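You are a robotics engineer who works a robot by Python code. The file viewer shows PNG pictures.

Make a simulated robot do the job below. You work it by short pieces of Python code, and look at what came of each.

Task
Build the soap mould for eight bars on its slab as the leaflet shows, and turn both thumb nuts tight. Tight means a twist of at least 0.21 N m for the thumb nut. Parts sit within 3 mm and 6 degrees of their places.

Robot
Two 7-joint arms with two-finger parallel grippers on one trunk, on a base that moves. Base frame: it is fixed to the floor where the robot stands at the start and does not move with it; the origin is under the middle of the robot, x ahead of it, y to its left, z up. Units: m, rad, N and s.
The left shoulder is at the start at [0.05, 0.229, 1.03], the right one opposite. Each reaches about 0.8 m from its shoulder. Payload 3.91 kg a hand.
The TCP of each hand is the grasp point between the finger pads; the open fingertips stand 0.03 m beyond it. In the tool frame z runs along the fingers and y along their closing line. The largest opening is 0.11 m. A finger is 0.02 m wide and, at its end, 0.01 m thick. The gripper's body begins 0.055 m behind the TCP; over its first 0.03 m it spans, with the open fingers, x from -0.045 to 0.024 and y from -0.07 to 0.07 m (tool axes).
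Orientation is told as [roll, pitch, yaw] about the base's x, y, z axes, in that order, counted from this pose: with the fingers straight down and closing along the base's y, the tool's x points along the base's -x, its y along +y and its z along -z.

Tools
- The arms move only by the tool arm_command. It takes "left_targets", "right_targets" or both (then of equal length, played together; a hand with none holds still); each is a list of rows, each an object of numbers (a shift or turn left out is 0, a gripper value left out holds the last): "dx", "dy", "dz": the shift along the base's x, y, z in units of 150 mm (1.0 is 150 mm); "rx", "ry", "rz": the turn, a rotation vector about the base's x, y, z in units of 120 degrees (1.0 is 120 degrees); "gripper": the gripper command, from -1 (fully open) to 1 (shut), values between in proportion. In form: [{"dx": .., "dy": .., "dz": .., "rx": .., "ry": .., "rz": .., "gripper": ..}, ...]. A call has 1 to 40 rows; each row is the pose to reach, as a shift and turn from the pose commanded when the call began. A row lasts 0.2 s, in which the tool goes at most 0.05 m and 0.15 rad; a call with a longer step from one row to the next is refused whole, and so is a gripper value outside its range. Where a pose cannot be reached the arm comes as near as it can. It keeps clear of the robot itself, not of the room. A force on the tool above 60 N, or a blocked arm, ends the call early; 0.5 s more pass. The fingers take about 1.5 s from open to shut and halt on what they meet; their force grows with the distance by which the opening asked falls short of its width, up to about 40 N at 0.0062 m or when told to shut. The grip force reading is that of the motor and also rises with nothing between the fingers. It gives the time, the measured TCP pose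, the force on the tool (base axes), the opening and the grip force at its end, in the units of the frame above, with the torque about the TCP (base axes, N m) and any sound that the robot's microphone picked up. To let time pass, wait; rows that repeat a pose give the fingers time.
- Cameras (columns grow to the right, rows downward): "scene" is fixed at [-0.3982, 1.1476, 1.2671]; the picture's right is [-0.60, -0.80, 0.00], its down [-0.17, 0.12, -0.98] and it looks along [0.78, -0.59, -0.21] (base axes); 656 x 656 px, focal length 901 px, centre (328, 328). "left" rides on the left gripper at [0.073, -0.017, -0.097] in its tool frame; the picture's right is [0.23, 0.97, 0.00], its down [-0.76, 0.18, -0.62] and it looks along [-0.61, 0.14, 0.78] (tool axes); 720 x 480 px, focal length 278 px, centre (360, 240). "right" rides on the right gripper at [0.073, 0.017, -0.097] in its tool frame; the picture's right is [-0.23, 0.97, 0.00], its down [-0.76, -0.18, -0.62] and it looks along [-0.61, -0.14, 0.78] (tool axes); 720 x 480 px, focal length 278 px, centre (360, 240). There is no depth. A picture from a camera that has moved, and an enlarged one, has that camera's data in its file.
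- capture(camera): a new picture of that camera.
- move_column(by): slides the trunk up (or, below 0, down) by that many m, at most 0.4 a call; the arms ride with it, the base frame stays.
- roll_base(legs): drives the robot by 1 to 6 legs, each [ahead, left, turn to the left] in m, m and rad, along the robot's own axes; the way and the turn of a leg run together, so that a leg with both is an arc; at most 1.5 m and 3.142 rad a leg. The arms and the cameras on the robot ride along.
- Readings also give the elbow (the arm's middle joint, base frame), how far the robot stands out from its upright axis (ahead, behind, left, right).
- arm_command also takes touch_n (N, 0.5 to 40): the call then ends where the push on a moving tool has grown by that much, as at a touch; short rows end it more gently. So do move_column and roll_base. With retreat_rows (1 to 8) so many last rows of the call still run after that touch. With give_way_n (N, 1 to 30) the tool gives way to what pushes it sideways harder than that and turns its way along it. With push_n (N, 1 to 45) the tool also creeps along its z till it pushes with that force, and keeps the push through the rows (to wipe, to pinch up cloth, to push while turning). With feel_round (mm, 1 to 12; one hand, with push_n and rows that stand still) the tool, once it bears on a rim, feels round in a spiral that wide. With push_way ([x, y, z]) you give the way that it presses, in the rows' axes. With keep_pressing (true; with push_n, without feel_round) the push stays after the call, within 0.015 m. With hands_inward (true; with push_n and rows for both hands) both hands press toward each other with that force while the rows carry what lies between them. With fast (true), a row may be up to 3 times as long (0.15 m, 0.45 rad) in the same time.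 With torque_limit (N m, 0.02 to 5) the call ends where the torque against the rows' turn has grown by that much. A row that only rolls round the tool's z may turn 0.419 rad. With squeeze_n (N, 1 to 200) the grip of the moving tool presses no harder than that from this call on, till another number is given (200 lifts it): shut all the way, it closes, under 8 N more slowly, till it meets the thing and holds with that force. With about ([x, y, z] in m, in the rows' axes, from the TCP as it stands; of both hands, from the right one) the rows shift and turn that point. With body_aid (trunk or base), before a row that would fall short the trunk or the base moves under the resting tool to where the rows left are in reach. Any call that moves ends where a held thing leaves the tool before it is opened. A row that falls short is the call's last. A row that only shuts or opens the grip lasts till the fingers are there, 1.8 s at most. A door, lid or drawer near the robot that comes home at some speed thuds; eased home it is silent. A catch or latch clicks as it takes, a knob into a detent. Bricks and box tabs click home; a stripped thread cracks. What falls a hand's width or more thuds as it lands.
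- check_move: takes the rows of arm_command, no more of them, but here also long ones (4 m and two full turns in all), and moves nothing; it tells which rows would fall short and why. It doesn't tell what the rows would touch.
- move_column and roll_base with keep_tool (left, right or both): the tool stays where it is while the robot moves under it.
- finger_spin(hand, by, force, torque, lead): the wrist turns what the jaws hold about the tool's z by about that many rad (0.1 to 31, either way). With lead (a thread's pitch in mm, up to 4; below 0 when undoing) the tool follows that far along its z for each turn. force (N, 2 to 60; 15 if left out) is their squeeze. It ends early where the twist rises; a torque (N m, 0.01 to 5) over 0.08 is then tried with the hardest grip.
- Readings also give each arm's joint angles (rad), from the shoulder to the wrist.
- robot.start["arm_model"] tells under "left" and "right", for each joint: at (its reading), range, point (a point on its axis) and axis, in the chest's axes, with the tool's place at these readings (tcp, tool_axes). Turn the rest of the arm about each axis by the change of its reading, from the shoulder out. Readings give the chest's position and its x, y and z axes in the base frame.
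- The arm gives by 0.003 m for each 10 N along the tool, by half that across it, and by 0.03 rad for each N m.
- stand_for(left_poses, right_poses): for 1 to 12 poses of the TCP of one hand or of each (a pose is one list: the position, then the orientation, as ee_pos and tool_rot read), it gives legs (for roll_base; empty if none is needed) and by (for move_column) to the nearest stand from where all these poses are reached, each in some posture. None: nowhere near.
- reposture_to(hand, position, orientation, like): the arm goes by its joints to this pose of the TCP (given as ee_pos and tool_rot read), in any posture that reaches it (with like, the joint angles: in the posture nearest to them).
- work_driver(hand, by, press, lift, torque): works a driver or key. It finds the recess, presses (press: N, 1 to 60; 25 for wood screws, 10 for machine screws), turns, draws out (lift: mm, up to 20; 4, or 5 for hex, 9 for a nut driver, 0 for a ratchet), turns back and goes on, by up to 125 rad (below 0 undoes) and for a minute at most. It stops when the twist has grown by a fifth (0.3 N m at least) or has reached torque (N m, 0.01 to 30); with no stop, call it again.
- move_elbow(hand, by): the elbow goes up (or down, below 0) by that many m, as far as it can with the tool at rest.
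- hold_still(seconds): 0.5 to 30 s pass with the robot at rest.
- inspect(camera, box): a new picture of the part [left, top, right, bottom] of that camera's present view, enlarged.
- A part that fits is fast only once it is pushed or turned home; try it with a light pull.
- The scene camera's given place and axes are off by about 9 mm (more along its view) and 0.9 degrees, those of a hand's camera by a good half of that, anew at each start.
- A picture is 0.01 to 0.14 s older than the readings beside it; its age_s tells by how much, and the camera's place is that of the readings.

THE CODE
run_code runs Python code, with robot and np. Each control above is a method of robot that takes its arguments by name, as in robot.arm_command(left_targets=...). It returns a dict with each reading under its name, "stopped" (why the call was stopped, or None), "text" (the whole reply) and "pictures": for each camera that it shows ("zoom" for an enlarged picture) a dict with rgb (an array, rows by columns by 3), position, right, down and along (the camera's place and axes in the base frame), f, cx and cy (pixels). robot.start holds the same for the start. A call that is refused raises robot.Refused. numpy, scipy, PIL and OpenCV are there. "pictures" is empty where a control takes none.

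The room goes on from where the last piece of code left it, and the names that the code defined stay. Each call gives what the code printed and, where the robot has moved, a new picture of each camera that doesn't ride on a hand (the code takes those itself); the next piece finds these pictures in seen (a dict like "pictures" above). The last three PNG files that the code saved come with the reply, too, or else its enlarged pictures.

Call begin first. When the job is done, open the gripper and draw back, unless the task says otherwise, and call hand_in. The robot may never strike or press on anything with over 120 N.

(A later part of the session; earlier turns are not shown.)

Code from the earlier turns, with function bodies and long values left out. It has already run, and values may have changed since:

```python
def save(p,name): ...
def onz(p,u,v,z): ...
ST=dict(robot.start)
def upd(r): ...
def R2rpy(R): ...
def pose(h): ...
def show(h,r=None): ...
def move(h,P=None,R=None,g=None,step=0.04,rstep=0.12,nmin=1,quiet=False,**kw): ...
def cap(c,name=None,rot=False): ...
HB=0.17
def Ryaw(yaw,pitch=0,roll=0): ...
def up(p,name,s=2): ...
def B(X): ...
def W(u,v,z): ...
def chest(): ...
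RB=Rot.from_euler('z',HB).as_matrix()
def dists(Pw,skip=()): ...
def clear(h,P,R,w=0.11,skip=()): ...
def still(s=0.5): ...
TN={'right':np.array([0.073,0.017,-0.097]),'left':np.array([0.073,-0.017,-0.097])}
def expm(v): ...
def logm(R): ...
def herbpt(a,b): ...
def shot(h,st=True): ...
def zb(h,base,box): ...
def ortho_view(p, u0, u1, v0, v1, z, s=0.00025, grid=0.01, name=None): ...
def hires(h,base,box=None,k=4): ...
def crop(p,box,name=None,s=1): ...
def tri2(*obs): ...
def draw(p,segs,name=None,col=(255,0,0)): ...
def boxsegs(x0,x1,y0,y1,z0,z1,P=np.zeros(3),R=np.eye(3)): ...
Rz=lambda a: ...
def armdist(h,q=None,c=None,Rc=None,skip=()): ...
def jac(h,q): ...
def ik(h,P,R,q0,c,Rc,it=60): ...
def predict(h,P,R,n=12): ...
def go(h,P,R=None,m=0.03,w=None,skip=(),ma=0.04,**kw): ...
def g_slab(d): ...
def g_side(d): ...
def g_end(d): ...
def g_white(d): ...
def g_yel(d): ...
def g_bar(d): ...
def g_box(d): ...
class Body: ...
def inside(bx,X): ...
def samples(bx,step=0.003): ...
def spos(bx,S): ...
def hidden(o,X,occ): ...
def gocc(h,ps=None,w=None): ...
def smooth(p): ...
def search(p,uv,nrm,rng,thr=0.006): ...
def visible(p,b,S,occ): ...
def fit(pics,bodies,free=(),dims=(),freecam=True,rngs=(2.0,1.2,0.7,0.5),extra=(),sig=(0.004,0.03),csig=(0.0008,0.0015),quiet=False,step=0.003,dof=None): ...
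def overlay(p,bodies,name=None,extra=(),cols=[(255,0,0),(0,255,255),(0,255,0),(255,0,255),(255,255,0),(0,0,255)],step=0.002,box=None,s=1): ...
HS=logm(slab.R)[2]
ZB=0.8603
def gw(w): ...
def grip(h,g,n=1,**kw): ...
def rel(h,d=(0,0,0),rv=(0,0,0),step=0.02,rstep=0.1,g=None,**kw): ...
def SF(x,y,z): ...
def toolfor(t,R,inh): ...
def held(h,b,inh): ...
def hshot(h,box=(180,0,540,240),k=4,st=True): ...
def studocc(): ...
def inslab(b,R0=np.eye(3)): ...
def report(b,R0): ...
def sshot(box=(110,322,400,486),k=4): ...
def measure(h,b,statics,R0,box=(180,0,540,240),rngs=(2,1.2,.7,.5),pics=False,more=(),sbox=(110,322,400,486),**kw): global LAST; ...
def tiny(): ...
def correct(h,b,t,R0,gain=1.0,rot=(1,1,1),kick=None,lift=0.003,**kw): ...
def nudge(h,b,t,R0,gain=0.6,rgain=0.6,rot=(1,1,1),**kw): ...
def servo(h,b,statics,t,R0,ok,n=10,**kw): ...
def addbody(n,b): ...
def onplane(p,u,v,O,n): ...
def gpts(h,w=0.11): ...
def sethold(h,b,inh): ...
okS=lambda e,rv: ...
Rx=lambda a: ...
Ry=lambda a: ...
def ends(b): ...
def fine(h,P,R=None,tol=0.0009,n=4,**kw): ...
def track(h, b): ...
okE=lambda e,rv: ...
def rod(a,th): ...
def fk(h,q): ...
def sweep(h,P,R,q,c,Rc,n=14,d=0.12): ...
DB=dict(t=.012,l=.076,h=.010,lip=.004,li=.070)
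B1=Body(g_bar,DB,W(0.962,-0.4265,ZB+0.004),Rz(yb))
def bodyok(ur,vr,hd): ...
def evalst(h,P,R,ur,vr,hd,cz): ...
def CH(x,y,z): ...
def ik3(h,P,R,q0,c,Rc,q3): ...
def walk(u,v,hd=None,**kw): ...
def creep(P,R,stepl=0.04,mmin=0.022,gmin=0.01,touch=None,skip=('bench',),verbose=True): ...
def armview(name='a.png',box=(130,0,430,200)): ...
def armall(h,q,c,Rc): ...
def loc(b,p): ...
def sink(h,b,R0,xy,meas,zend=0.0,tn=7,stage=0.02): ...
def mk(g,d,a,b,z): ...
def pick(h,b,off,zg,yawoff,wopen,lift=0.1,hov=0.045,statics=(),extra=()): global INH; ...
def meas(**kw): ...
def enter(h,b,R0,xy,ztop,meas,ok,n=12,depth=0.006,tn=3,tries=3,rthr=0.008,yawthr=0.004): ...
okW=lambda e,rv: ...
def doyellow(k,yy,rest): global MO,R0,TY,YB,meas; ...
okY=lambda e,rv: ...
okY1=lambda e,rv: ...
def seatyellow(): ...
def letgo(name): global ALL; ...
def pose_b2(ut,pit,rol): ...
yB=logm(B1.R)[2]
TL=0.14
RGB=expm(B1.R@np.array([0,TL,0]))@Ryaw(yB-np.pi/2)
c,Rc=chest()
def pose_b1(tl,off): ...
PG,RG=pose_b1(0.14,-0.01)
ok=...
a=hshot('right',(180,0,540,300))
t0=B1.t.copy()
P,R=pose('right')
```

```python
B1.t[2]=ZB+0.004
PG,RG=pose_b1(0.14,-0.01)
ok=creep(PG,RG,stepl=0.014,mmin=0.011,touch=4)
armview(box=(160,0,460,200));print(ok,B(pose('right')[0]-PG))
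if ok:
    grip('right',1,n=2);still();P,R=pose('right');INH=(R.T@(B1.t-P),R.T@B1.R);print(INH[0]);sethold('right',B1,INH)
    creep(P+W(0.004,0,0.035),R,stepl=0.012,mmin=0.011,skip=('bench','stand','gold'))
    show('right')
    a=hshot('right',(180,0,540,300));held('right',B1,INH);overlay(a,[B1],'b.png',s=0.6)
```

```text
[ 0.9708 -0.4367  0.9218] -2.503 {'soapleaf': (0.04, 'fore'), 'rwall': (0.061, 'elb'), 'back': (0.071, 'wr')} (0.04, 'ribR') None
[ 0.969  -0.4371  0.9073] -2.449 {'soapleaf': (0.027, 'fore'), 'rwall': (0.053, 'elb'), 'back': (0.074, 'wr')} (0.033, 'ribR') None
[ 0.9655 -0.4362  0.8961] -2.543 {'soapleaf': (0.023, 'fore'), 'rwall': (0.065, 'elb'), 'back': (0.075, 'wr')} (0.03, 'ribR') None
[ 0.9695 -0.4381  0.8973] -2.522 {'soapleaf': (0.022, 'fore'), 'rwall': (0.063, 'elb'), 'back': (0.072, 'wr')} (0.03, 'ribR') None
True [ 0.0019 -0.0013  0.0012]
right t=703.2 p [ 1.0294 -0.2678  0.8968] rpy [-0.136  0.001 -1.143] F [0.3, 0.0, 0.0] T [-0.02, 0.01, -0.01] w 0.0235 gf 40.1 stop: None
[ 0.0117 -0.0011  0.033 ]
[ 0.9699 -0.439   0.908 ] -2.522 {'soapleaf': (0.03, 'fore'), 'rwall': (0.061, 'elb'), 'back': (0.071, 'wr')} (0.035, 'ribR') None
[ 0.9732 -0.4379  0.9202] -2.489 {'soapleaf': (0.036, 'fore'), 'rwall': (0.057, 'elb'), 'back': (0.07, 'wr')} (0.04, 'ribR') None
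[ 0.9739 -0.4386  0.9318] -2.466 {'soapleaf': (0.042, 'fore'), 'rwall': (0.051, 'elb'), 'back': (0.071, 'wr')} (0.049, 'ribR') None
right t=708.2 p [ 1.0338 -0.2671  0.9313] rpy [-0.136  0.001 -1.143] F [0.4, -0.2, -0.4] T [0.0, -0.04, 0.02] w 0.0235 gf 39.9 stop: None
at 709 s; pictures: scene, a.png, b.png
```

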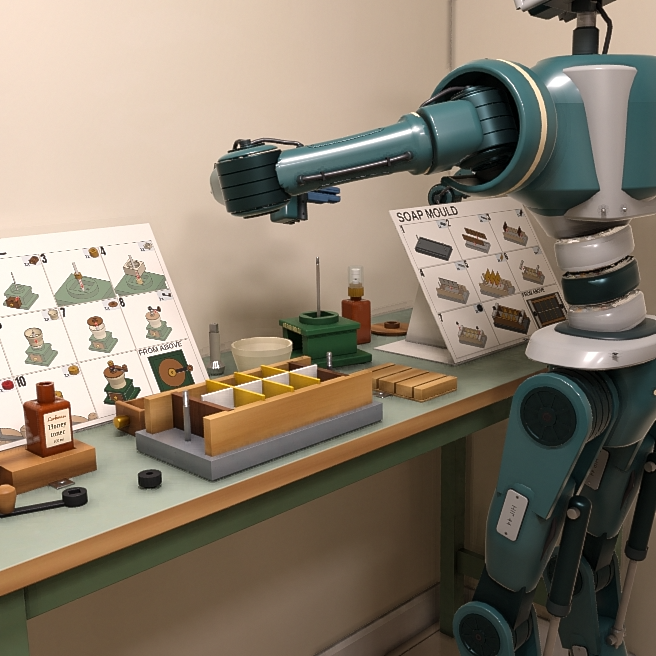

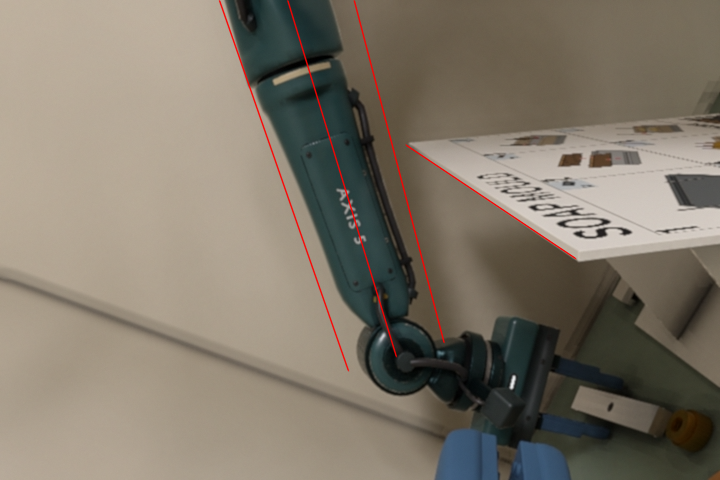

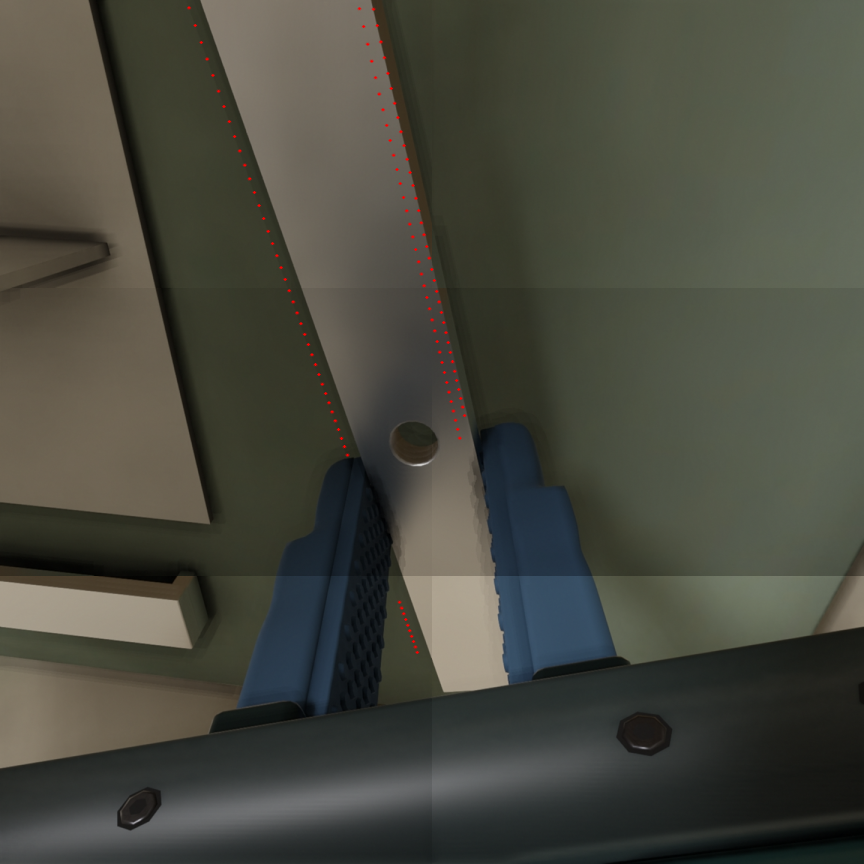

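```python
print(ST['chest position'])
fit([a],[B1],free=[0],freecam=False,dof=[.003,.001,.002,.02,.1,.02],rngs=(4,3,2,1,.6));P,R=pose('right');print(R.T@(B1.t-P),R.T@B1.R);overlay(a,[B1],'b.png',s=0.5)
ok=creep(W(0.985,-0.40,1.0),RG,stepl=0.025,verbose=False) and creep(W(0.985,-0.35,1.11),RG,stepl=0.025,verbose=False) and creep(W(0.97,-0.28,1.21),RG,stepl=0.025,verbose=False) and creep(W(0.92,-0.23,1.24),RG,stepl=0.025,verbose=False)
print(ok);show('right');up(cap('right'),'a.png',1)
```

```text
[0.4552, 0.0087, 1.2663]
fit n=82 inl=1.00 {0: [82]}
 body 0 moved [ -0.5  -0.   -4.9  -6.6 193.8  10.7] sd [ 0.19  1.    0.57 11.54  9.51  2.94]
[ 0.0117 -0.001   0.0379] [[ 0.0028  1.      0.0073]
 [ 0.9983 -0.0032  0.058 ]
 [ 0.058   0.0072 -0.9983]]
True
right t=747.0 p [ 0.9454 -0.0702  1.2415] rpy [-0.138 -0.002 -1.149] F [0.9, -0.3, -1.3] T [-0.02, -0.01, -0.02] w 0.0234 gf 40.3 stop: None
at 747 s; pictures: scene, b.png, a.png
```

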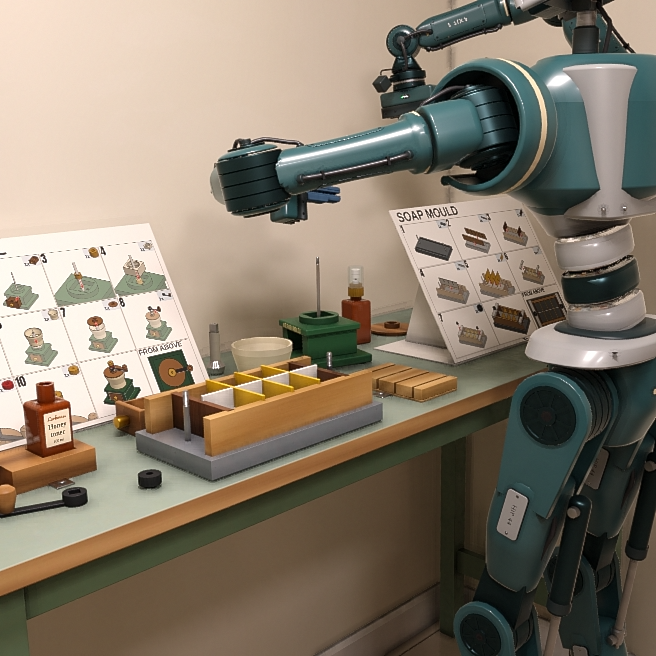

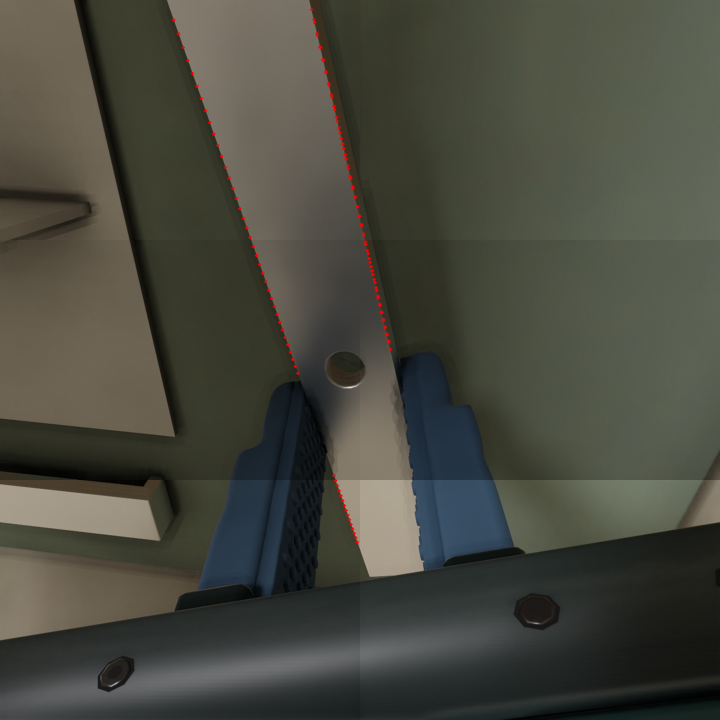

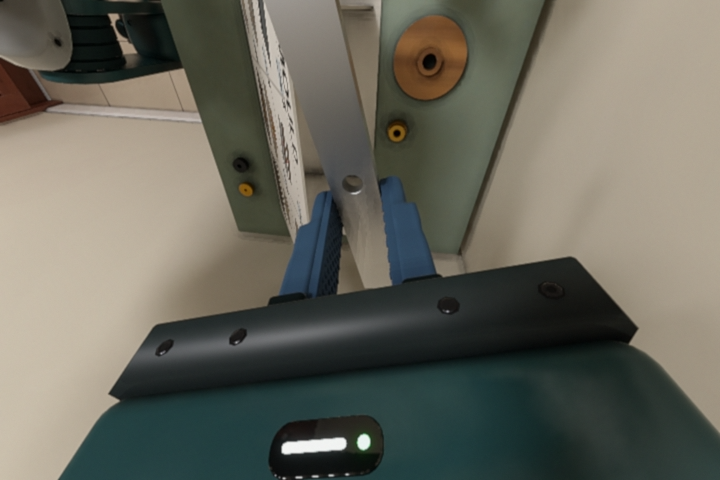

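```python
INH=(np.array([0.0117,-0.0005,0.037]),np.array([[0,1.,0],[1,0,0],[0,0,-1]]));sethold('right',B1,INH)
go('left',W(0.75,0.16,1.18),Ryaw(HB+0.3,0),quiet=True)
walk(0.25,0.09,0.16);show('right')
upd(robot.move_elbow(hand='right',by=-0.05));still()
P,R=toolfor(W(0.635,-0.13,1.05),Rz(HS),INH)
go('right',P,R,step=0.02,rstep=0.05)
P,R=toolfor(W(0.635,-0.13,ZB+0.025),Rz(HS),INH)
still();go('right',P,R,step=0.02,m=0.01)
a=hshot('right',(180,0,540,300));s=sshot((400,290,564,454));held('right',B1,INH);overlay(s,[B1],'a.png');overlay(a,[B1],'b.png',s=0.5);
```

```text
base [0.2491 0.0968 0.154 ] None R [ 0.7192 -0.0589  1.2406] L [0.5442 0.3272 1.1777]
right t=752.8 p [0.7188 0.0636 1.2406] rpy [-0.138 -0.001 -1.139] F [0.5, 0.0, -1.0] T [-0.02, 0.0, -0.02] w 0.0234 gf 40.5 stop: None
right t=756.8 p [ 0.6487 -0.0317  1.0861] rpy [-0.003 -0.001 -1.419] F [0.0, 0.1, -0.3] T [-0.02, 0.01, 0.01] w 0.0234 gf 40.2 stop: None
   B [ 0.634  -0.141   1.0861] arm (0.14, 'elbow', 'rwall') q [2.105, 0.939, -2.168, 2.094, -1.372, 1.292, -0.538]
right t=759.5 p [ 0.6502 -0.0309  0.9231] rpy [ 0.001  0.005 -1.418] F [1.2, -0.5, -1.2] T [-0.01, -0.04, 0.04] w 0.0234 gf 40.2 stop: None
   B [ 0.6356 -0.1405  0.9231] arm (0.137, 'wrist', 'soapleaf') q [1.613, 0.871, -2.162, 1.95, -1.77, 1.037, -0.447]
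at 760 s; pictures: scene, a.png, b.png
```

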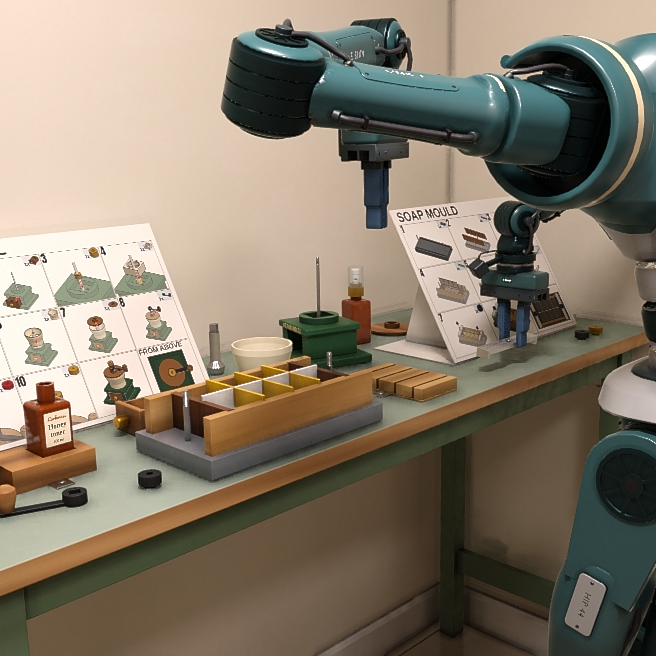

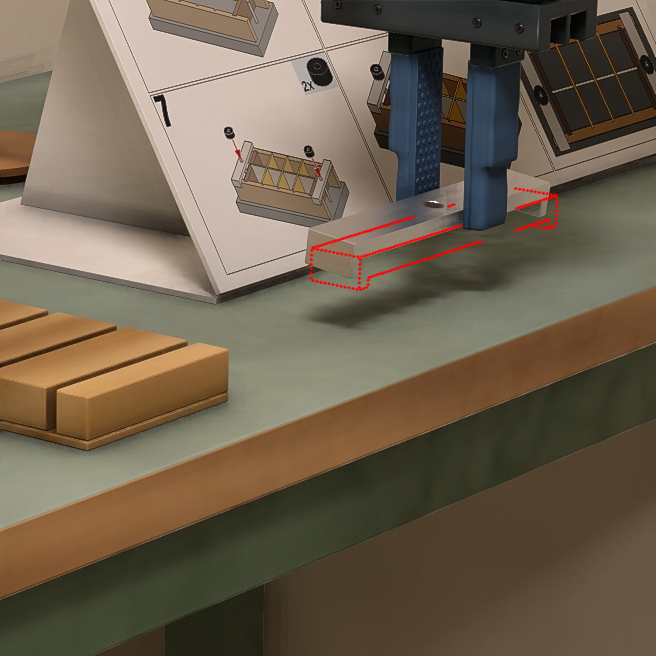

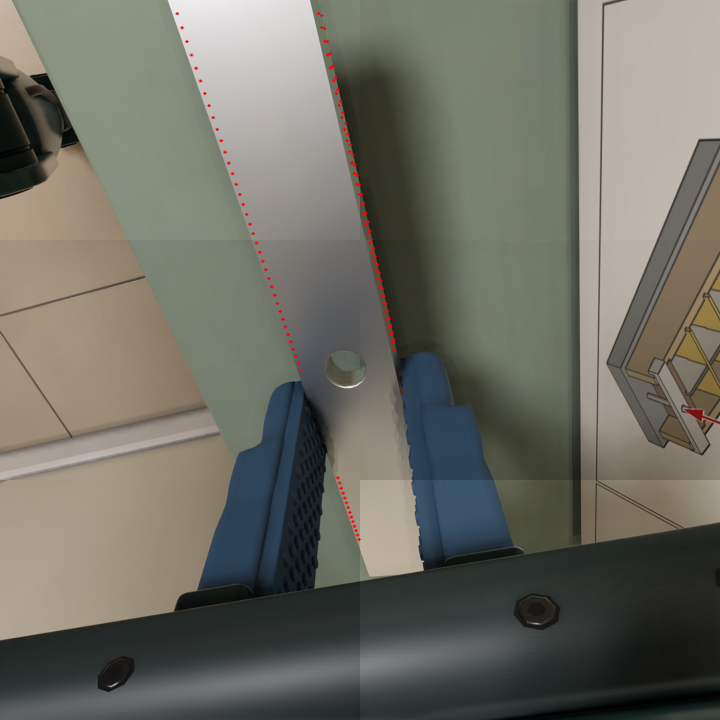

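```python
s6=sshot((450,300,560,410),k=6)
DB.update(t=0.012,l=0.076,h=0.008,lip=0.006,li=0.070)
B1.t=B1.t+[0,0,0.0075]
fit([s6,a],[B1],free=[0],dims=[(DB,k) for k in DB],dof=[.003,.003,.003,.02,.05,.02],rngs=(3,2,1.5,1,.6),step=0.0015);P,R=pose('right');print(R.T@(B1.t-P),R.T@B1.R)
overlay(s6,[B1],'a.png',box=[100,150,656,450],s=2,step=0.003);overlay(a,[B1],'b.png',s=0.5);
```

```text
fit n=373 inl=0.92 {0: [156, 217]}
 body 0 moved [ 0.7  1.3  1.  -2.  32.7  0.5] sd [0.72 1.37 0.62 1.14 7.19 1.71]
 dims {'t': (np.float64(12.34), np.float64(0.09)), 'l': (np.float64(76.82), np.float64(0.36)), 'h': (np.float64(7.37), np.float64(0.09)), 'lip': (np.float64(7.42), np.float64(0.19)), 'li': (np.float64(70.14), np.float64(0.55))}
 cams [[0.1, 0.1, -0.2, 0.1, 0.2, 0.2], [0.0, 0.0, -0.0, -0.1, 0.0, 0.0]]
[0.013  0.0002 0.0285] [[ 0.0005  1.      0.002 ]
 [ 0.9995 -0.0006  0.0327]
 [ 0.0327  0.002  -0.9995]]
at 760 s; pictures: a.png, b.png
```

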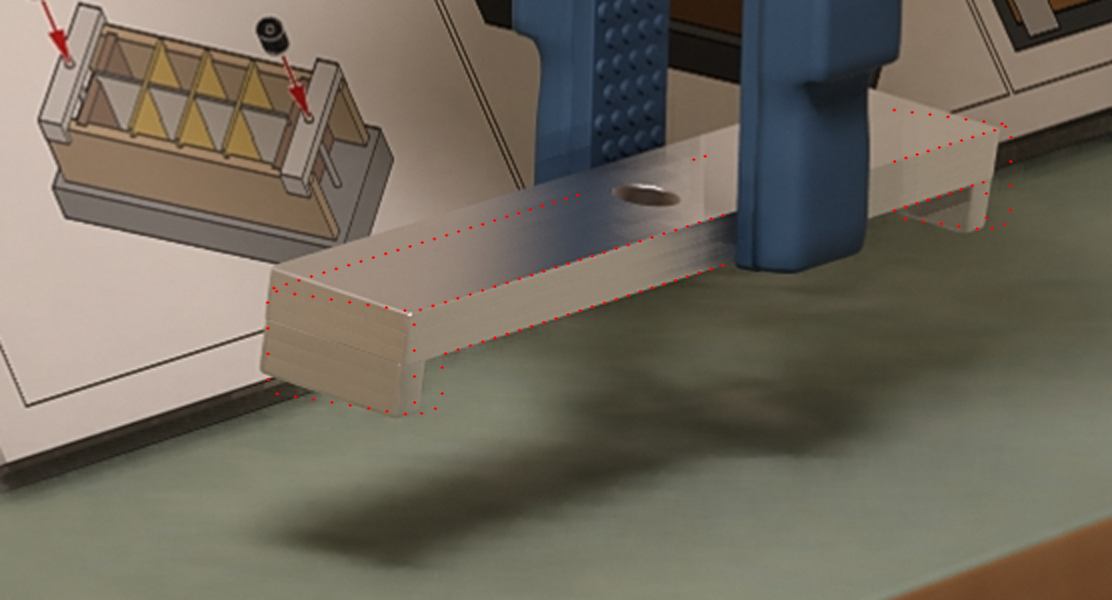

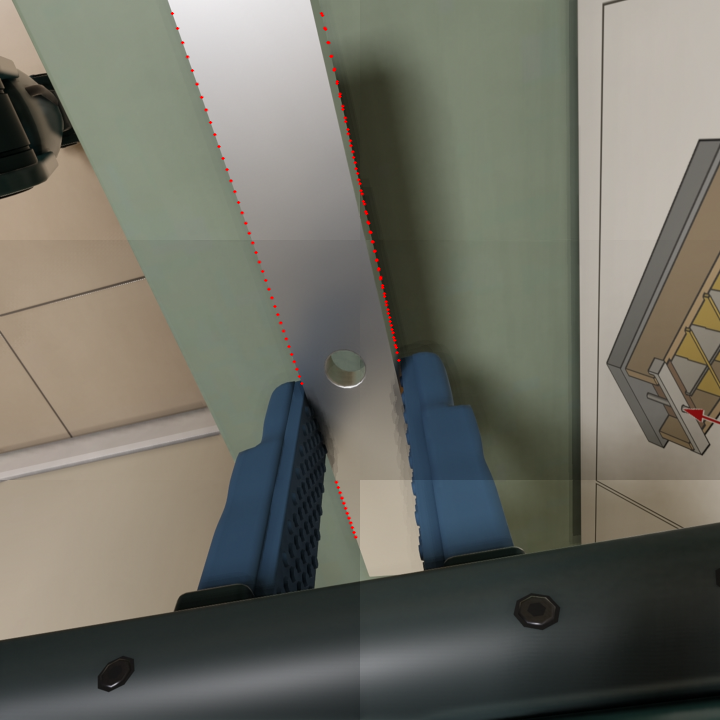

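```python
DB.update(t=0.012,l=0.076,h=0.008,lip=0.008,li=0.070)
B1.R=pose('right')[1]@INH[1]@Ry(-0.14);B1.t=B1.t+[0,0,0.001]
fit([s6,a],[B1],free=[0],dims=[(DB,k) for k in DB],dof=[.003,.003,.003,.02,.03,.02],rngs=(2,1.5,1,.6),step=0.0015);P,R=pose('right');INH=(R.T@(B1.t-P),R.T@B1.R);print(INH)
overlay(s6,[B1],'a.png',box=[100,150,656,450],s=2,step=0.003)
P,R=toolfor(W(0.635,-0.13,ZB+DB['lip']+0.008),Rz(HS),INH)
move('right',P,R,step=0.008,rstep=0.04,touch_n=3);still()
r=rel('right',[0,0,-0.014],step=0.001,touch_n=3);still();held('right',B1,INH);print(B(B1.t))
if r['stopped']:
    grip('right',gw(0.04),n=2);rel('right',[0,0,0.05],step=0.01);sethold('right',None,None)
    go('right',pose('right')[0]+[0,0,0.02],Ryaw(HS-np.pi/2),m=0.01)
    a=hshot('right',(180,0,540,300));s6=sshot((450,300,560,410),k=6)
    B1.R=Rz(logm(B1.R)[2])
    fit([s6,a],[B1],free=[0],dims=[(DB,k) for k in DB],dof=[.003,.003,.003,.002,.002,.02],rngs=(3,2,1.5,1,.6),step=0.0015);print(B(B1.t))
    overlay(s6,[B1],'b.png',box=[100,250,656,550],s=2,step=0.003);overlay(a,[B1],'c.png',s=0.5)
```

```text
fit n=446 inl=0.99 {0: [158, 288]}
 body 0 moved [ 0.8  1.5  0.2 -2.  10.8  1.1] sd [0.69 1.36 0.62 1.19 4.17 1.58]
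 dims {'t': (np.float64(11.85), np.float64(0.07)), 'l': (np.float64(75.6), np.float64(0.27)), 'h': (np.float64(7.98), np.float64(0.09)), 'lip': (np.float64(7.85), np.float64(0.14)), 'li': (np.float64(70.5), np.float64(0.34))}
 cams [[0.1, -0.0, 0.0, 0.1, 0.1, 0.0], [0.0, -0.0, -0.0, 0.0, 0.0, -0.0]]
(array([0.0145, 0.001 , 0.0272]), array([[ 0.001 ,  1.    ,  0.002 ],
       [ 0.9917, -0.0008, -0.1288],
       [-0.1288,  0.0021, -0.9917]]))
right t=761.3 p [ 0.6519 -0.0355  0.9022] rpy [-0.123  0.002 -1.421] F [-0.1, -1.3, -1.0] T [-0.03, 0.04, -0.01] w 0.0234 gf 39.9 stop: None
right t=764.5 p [ 0.6531 -0.0368  0.8961] rpy [-0.123  0.001 -1.421] F [0.1, -0.4, 0.0] T [-0.03, 0.04, 0.01] w 0.0234 gf 40.3 stop: stopped in row 11 (right hand): the force on the tool changed by as much as was asked; the commanded pose now lies on the row's line, as far along as the tool got
[ 0.6354 -0.1322  0.869 ]
right t=765.7 p [ 0.6531 -0.0368  0.8961] rpy [-0.123  0.001 -1.421] F [-0.3, -0.2, -0.5] T [0.0, -0.01, 0.01] w 0.0404 gf 0.0 stop: None
right t=767.2 p [ 0.6525 -0.037   0.945 ] rpy [-0.121  0.002 -1.421] F [-0.1, -0.7, 0.9] T [0.03, 0.05, 0.02] w 0.0404 gf 0.1 stop: None
right t=768.1 p [ 0.6536 -0.0367  0.9647] rpy [-0.008 -0.005 -1.416] F [-0.9, 0.4, -0.2] T [-0.03, -0.02, -0.05] w 0.0404 gf 0.0 stop: None
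   B [ 0.638  -0.1467  0.9647] arm (0.144, 'elbow', 'rwall') q [1.688, 0.923, -2.11, 1.998, -1.691, 1.145, -0.494]
fit n=706 inl=0.88 {0: [318, 388]}
 body 0 moved [ 0.2  1.2 -0.9 -1.   1.2  0.7] sd [0.63 0.89 0.6  0.87 1.73 1.42]
 dims {'t': (np.float64(11.9), np.float64(0.05)), 'l': (np.float64(75.35), np.float64(0.23)), 'h': (np.float64(8.15), np.float64(0.07)), 'lip': (np.float64(7.84), np.float64(0.14)), 'li': (np.float64(70.27), np.float64(0.33))}
 cams [[0.1, -0.2, 0.1, 0.2, 0.5, 0.0], [0.0, -0.0, -0.0, 0.1, 0.0, 0.0]]
[ 0.6356 -0.1309  0.8681]
at 769 s; pictures: scene, a.png, b.png, c.png
```

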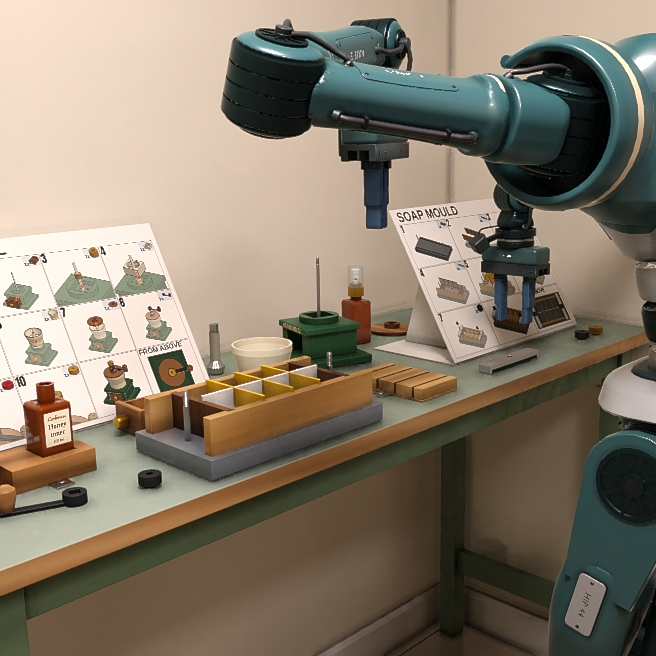

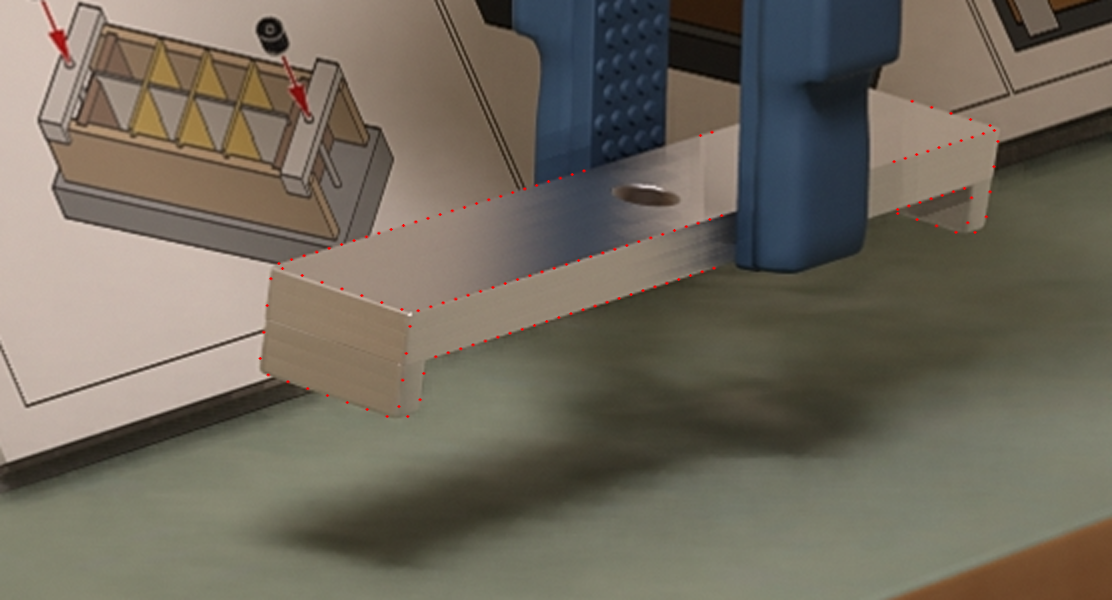

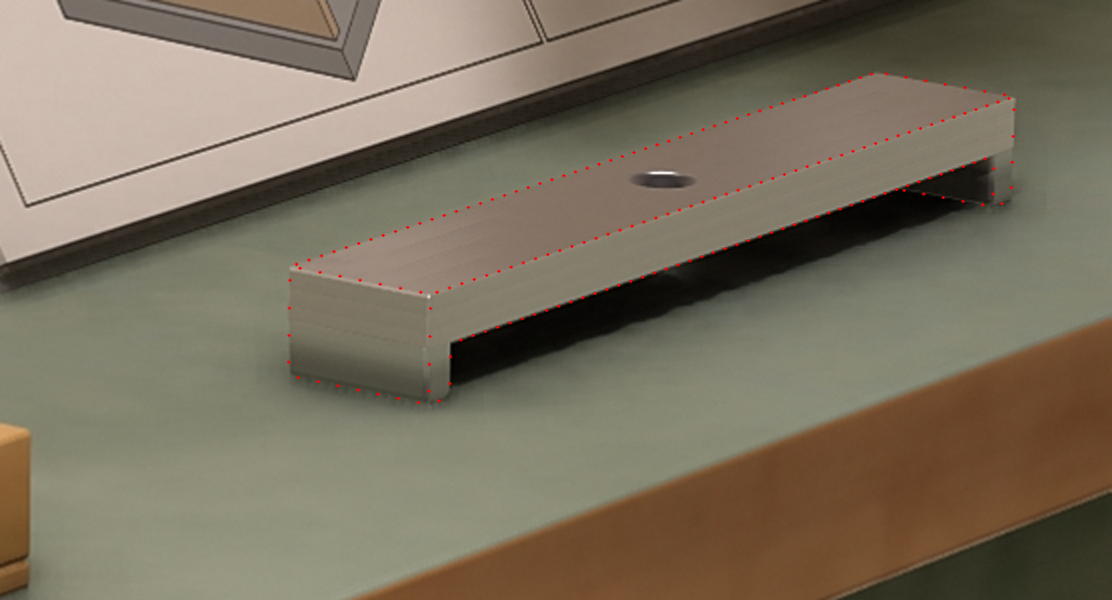

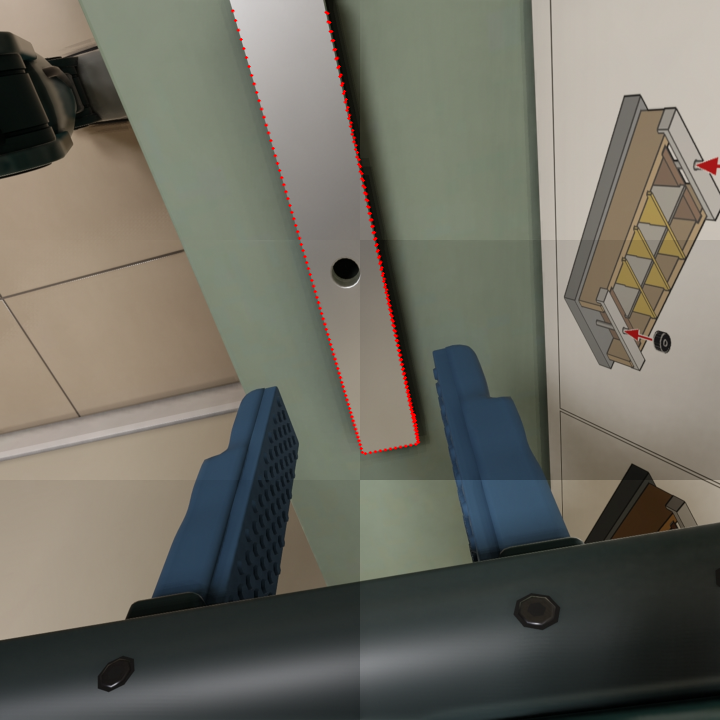

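```python
DB.update(t=0.012,l=0.0755,h=0.008,lip=0.008,li=0.0704)
B1.t[2]=ZB+0.008;B1.R=Rz(logm(B1.R)[2]);addbody('B1',B1)
rel('right',[0,0,0.06],quiet=True)
go('right',W(0.56,-0.10,1.16),Ryaw(HS-0.5,-0.3))
walk(0.16,0.12)
c,Rc=chest();P0,R0_=pose('right');q0=np.array(ST['right_joint angles'])
P1=CH(0.42,-0.24,-0.12);R1_=Ryaw(HS,-0.6)
q1,ok=ik3('right',P1,R1_,[0.3,0.3,0,1.8,0.3,-1.3,-0.3],c,Rc,-0.3);print(q0,q1,ok)
for s_ in np.linspace(0,1,9):
    q=q0+(q1-q0)*s_;t,Rt,pts,_=fk('right',q);print(B(c+Rc@t),B(c+Rc@pts[3]),clear('right',c+Rc@t,Rc@Rt),armdist('right',q))
```

```text
right t=772.0 p [ 0.5676 -0.0066  1.1604] rpy [ 0.002 -0.297 -0.347] F [-0.4, 0.6, -0.9] T [-0.01, 0.02, 0.01] w 0.0404 gf 0.0 stop: None
   B [ 0.5583 -0.1025  1.1604] arm (0.146, 'elbow', 'rwall') q [2.178, 0.916, -1.868, 2.491, -1.466, 1.534, -1.127]
base [0.1539 0.1181 0.155 ] None R [ 0.4689 -0.0806  1.1601] L [0.4542 0.3522 1.1787]
[ 2.178  0.915 -1.866  2.491 -1.466  1.534 -1.127] [ 0.6488  0.6714 -0.3     2.3749  0.7585 -1.9871  0.7602] False
[ 0.4682 -0.0799  1.1613] [ 0.3721 -0.3469  1.3834] (0.277, 'rack') (0.169, 'elbow', 'rwall')
[0.4144 0.035  1.1685] [ 0.3958 -0.3405  1.3555] (0.311, 'rack') (0.175, 'elbow', 'rwall')
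[0.376  0.1201 1.2428] [ 0.414  -0.3342  1.3223] (0.361, 'S2') (0.182, 'elbow', 'rwall')
[0.3888 0.1528 1.3474] [ 0.4258 -0.3282  1.285 ] (0.428, 'S2') (0.188, 'elbow', 'rwall')
[0.4576 0.131  1.4263] [ 0.4302 -0.3223  1.2448] (0.416, 'soapleaf') (0.194, 'elbow', 'rwall')
[0.5521 0.0716 1.4362] [ 0.4266 -0.3167  1.2033] (0.343, 'soapleaf') (0.2, 'elbow', 'rwall')
[ 0.624  -0.0002  1.3706] [ 0.4147 -0.3113  1.162 ] (0.307, 'soapleaf') (0.205, 'elbow', 'rwall')
[ 0.6362 -0.065   1.2615] [ 0.3943 -0.3061  1.1226] (0.216, 'soapleaf') (0.21, 'elbow', 'rwall')
[ 0.5824 -0.1179  1.158 ] [ 0.3659 -0.301   1.0869] (0.215, 'soapleaf') (0.214, 'elbow', 'rwall')
at 774 s; pictures: scene
```

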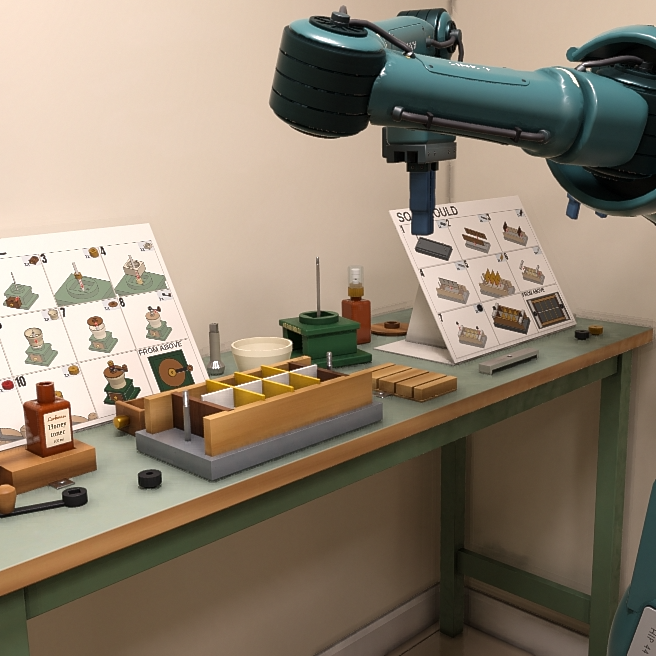

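```python
P1=CH(0.42,-0.24,-0.19);R1_=Ryaw(HS,-0.7)
q1,ok=ik3('right',P1,R1_,[0.3,0.3,0,1.8,0.3,-1.3,-0.3],c,Rc,-0.3);print(q1,ok,B(P1))
try:
    r=upd(robot.reposture_to(hand='right',position=[float(x) for x in P1],orientation=[float(x) for x in R2rpy(R1_)],like=[float(x) for x in q1]));show('right',r);print(ST['right_joint angles'],armdist('right'))
except robot.Refused as e: print('refused',e)
```

```text
[ 0.3119  0.7069 -0.3     2.4235  0.4886 -1.7473  0.7042] True [ 0.5746 -0.1271  1.0817]
right t=778.5 p [ 0.5883 -0.0295  1.0816] rpy [ 0.001 -0.7    0.153] F [-1.0, -0.5, 0.1] T [0.01, 0.0, 0.01] w 0.0404 gf 0.0 stop: None
[0.639, 1.073, -0.738, 2.424, 0.654, -1.513, 1.068] (0.136, 'elbow', 'rwall')
at 779 s; pictures: scene
```

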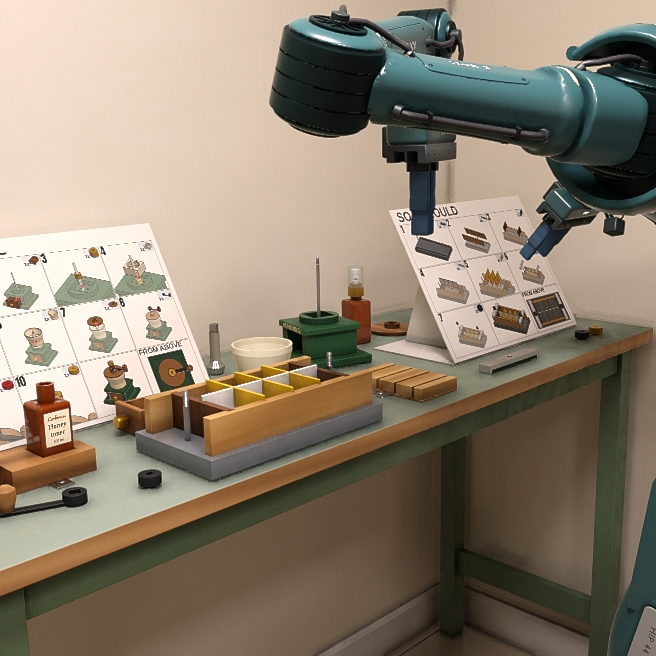

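```python
upd(robot.move_elbow(hand='right',by=-0.10));print(ST['right_joint angles'],armdist('right'))
walk(0.19,0.0,0.155)
print(armdist('right'))
B2=Body(g_bar,DB,W(0.8022,-0.5245,ZB+0.008),Rz(1.7356))
def pose_b2(ut,pit,rol):
    R=expm(B2.R@np.array([0,rol,0]))@Ryaw(logm(B2.R)[2]-np.pi/2,-pit)
    tip=B2.t+B2.R@np.array([0,(B(B2.t)[0]-ut),0]);tip[2]=ZB+0.0035+0.01*np.sin(pit)
    return tip-R[:,2]*0.03,R
PG,RG=pose_b2(0.750,0.6,0.02)
go('right',W(0.62,-0.33,1.03),RG,g=gw(0.034),ma=0.05)
still()
go('right',PG-RG[:,2]*0.09+W(0,0.035,0),RG,m=0.02,ma=0.035,step=0.02)
a=hshot('right',(150,0,510,240));t0=B2.t.copy();fit([a],[B2],free=[0],freecam=False,dof=[.003,.003,.0003,.001,.001,.02],rngs=(4,3,2,1,.6));print(B(B2.t),logm(B2.R),B(B2.t-t0))
overlay(a,[B2],'a.png',s=0.7);up(cap('right'),'b.png',1);B2a=a
```

```text
[0.318, 0.717, -0.305, 2.426, 0.497, -1.745, 0.714] (0.203, 'elbow', 'rwall')
base [ 0.1963 -0.001   0.155 ] None R [ 0.611  -0.2476  1.0821] L [0.492  0.2316 1.1773]
(0.084, 'elbow', 'rwall')
Traceback (most recent call last):
  File "code119", line 11, in <module>
    go('right',W(0.62,-0.33,1.03),RG,g=gw(0.034),ma=0.05)
    ~~^^^^^^^^^^^^^^^^^^^^^^^^^^^^^^^^^^^^^^^^^^^^^^^^^^^
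  File "code41", line 43, in go
    if pc[0]<m or 'every row' not in t or pa[0][0]<ma: raise Exception('no go %s %s %s'%(pc,pa[:2],t))
                                                       ^^^^^^^^^^^^^^^^^^^^^^^^^^^^^^^^^^^^^^^^^^^^^^^
Exception: no go (0.121, 'soapleaf') ((0.045, 'elbow', 'rwall'), True) every row is in reach
at 782 s; pictures: scene
```

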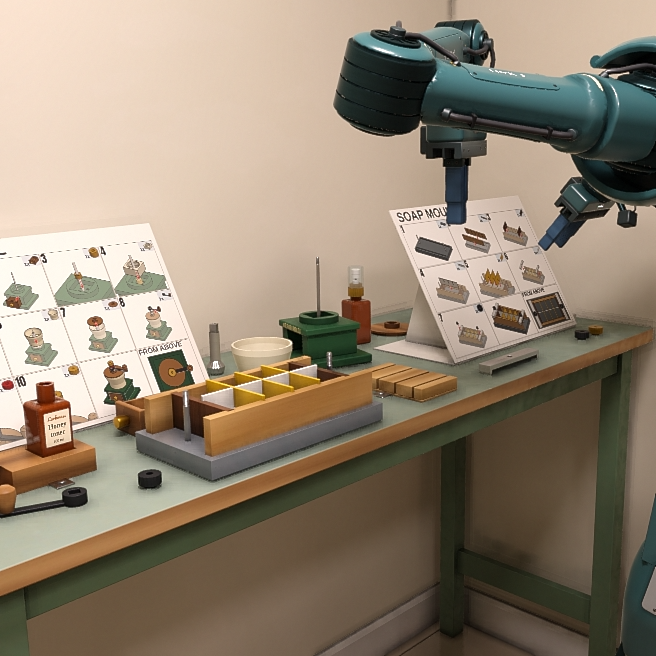

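```python
def godrop(P,R,n=3,**kw):
    P0,R0_=pose('right');rv=logm(R@R0_.T)
    for s_ in np.linspace(0,1,n+1)[1:]:
        still();go('right',P0+(P-P0)*s_,expm(rv*s_)@R0_,quiet=True,**kw)
        if ST['right_joint angles'][2]<0.0: upd(robot.move_elbow(hand='right',by=-0.06))
        print(B(pose('right')[0]),ST['right_joint angles'],armdist('right'))
godrop(W(0.64,-0.27,1.0),Ryaw(HS,-0.7),n=2,g=gw(0.034),ma=0.05)
godrop(W(0.64,-0.42,0.99),RG,n=3,ma=0.04)
```

```text
[ 0.6257 -0.2592  1.0413] [0.129, 0.419, -0.113, 2.335, 0.284, -1.686, 0.367] (0.159, 'elbow', 'rwall')
[ 0.639  -0.2681  0.9992] [0.052, 0.084, 0.07, 2.227, 0.11, -1.583, -0.003] (0.216, 'fore', 'bench')
[ 0.6401 -0.3184  0.9944] [0.065, 0.171, 0.199, 2.171, 0.253, -1.59, -0.077] (0.214, 'fore', 'bench')
[ 0.6405 -0.3724  0.9935] [0.093, 0.26, 0.312, 2.086, 0.374, -1.613, -0.147] (0.173, 'wrist', 'rwall')
[ 0.6401 -0.4203  0.9929] [0.124, 0.333, 0.408, 1.984, 0.463, -1.627, -0.232] (0.124, 'wrist', 'rwall')
at 792 s; pictures: scene
```

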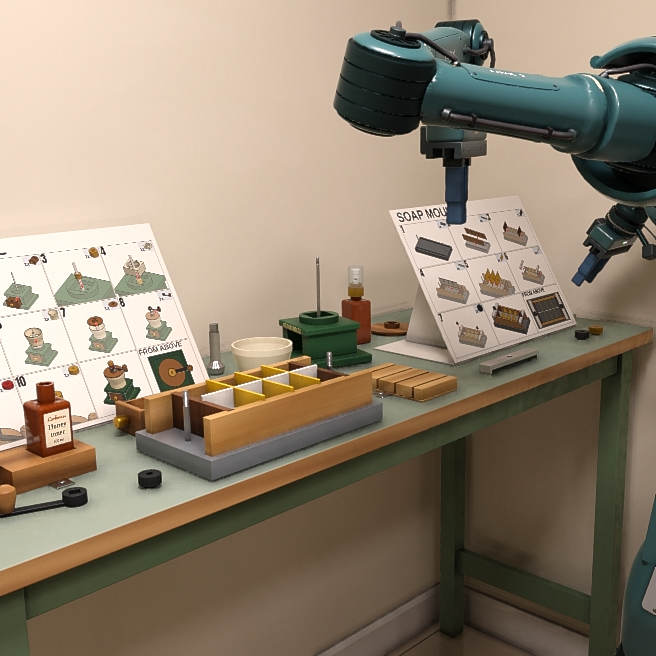

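```python
still();go('right',PG-RG[:,2]*0.085+W(0,0.018,0),RG,m=0.02,ma=0.035,step=0.02)
a=hshot('right',(150,0,510,240));t0=B2.t.copy();fit([a],[B2],free=[0],freecam=False,dof=[.003,.003,.0003,.001,.001,.02],rngs=(4,3,2,1,.6));print(B(B2.t),logm(B2.R),B(B2.t-t0))
overlay(a,[B2],'a.png');up(cap('right'),'b.png',1);B2a=a
```

```text
right t=793.7 p [ 0.7602 -0.3791  0.9617] rpy [-0.027 -0.597  0.183] F [-0.3, 0.3, 0.1] T [-0.01, 0.02, 0.01] w 0.0334 gf 0.0 stop: None
   B [ 0.6851 -0.5022  0.9617] arm (0.045, 'wrist', 'rwall') q [0.258, 0.452, 0.428, 1.59, 0.532, -1.45, -0.401]
fit n=189 inl=0.95 {0: [189]}
 body 0 moved [ 1.1  0.9 -0.  -0.4  0.1 -0.8] sd [0.06 0.3  0.2  0.89 0.99 0.74]
[ 0.8013 -0.5234  0.8683] [-0.0004 -0.0003  1.7348] [-0.0009  0.0011 -0.    ]
at 794 s; pictures: scene, a.png, b.png
```

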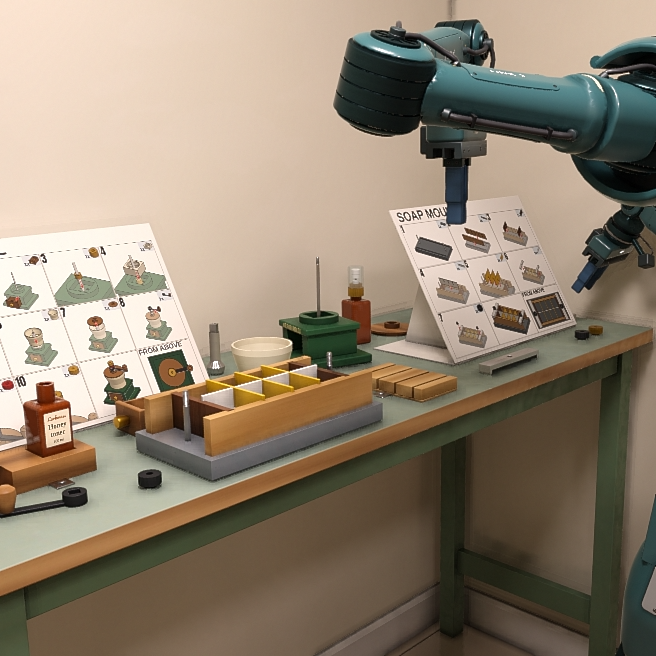

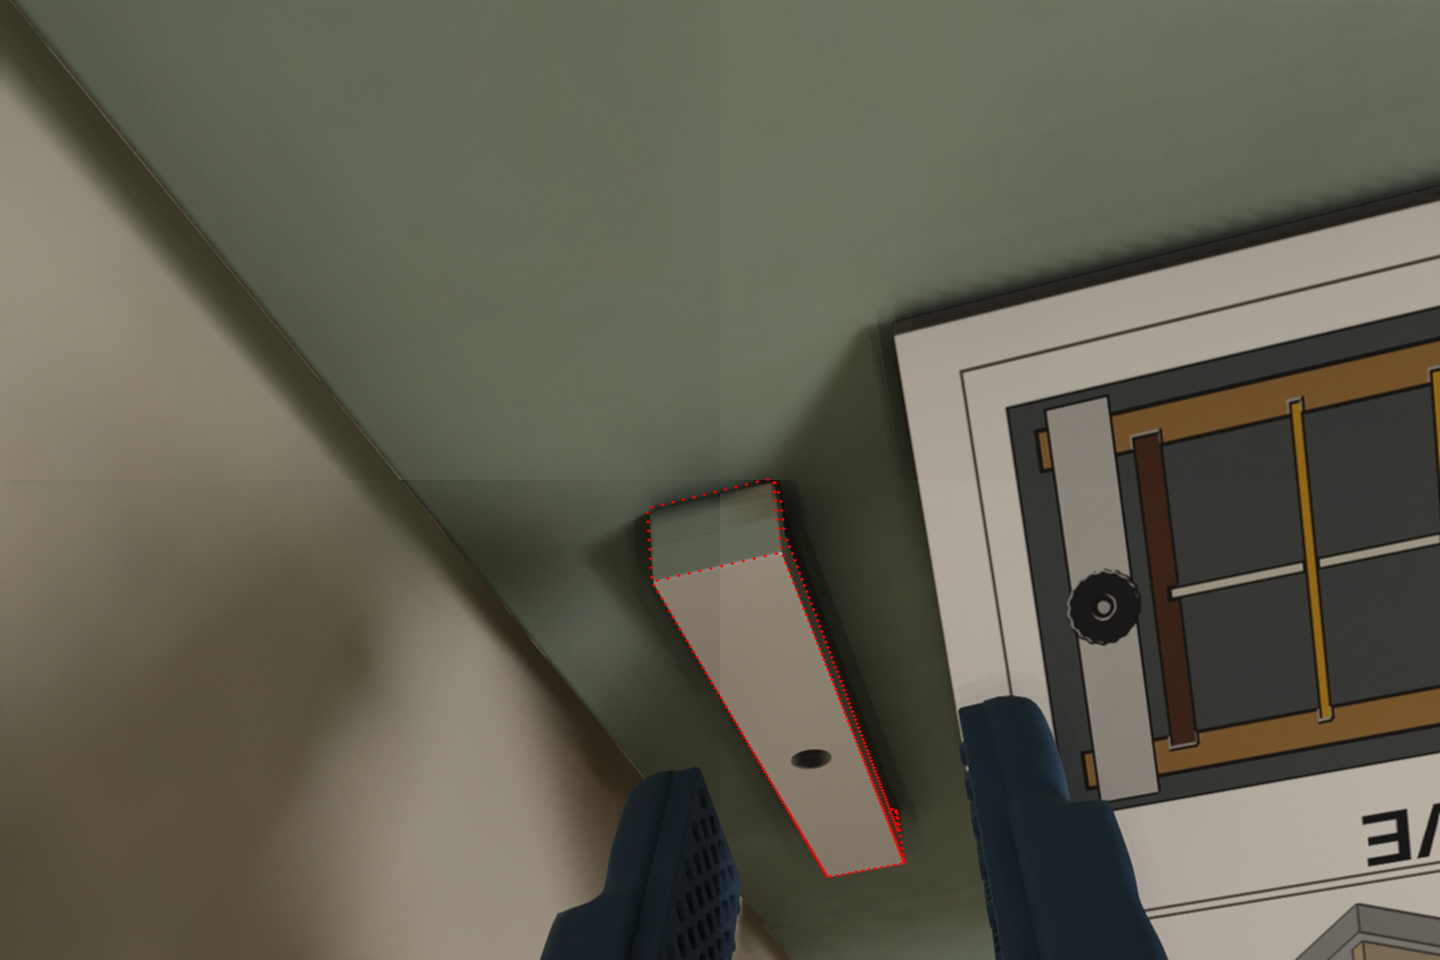

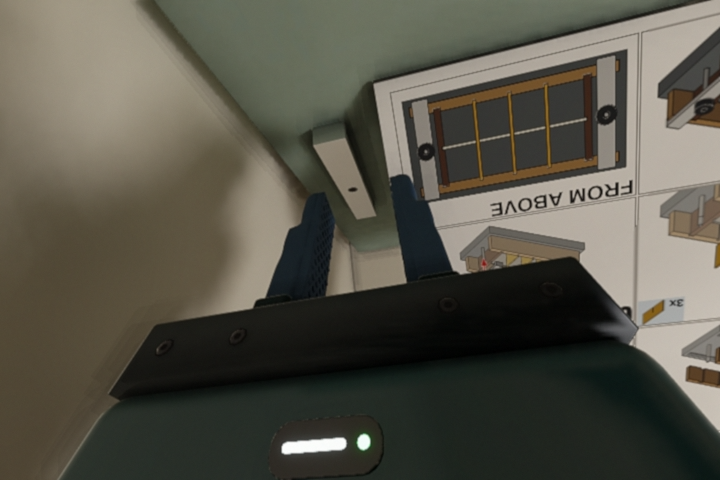

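```python
print('leaf corner',B(onz(a,895,335,0.8635)),'edge',B(onz(a,400,478,ZB)),B(onz(a,640,775,ZB)))
f_=shot('right');z=zb('right',f_,[320,225,410,285]);save(z,'a.png')
PG,RG=pose_b2(0.750,0.6,0.02);X=(gpts('right',0.034)@RG.T+PG)@RB
print('gripper v range',X[:,1].min(),'left finger max v',X[(X[:,2]<0.93),1].max())
d=dists(gpts('right',0.034)@RG.T+PG);print({k:round(d[k],4) for k in('rwall','soapleaf','stand','bench','nuts')})
```

```text
leaf corner [ 0.6991 -0.4848  0.8635] edge [ 0.705  -0.5716  0.8603] [ 0.8209 -0.5738  0.8603]
gripper v range -0.577526448056477 left finger max v -0.4655508760986491
{'rwall': 0.0112, 'soapleaf': -0.0002, 'stand': 0.0076, 'bench': 0.0023, 'nuts': 0.0474}
at 795 s; pictures: scene, a.png
```

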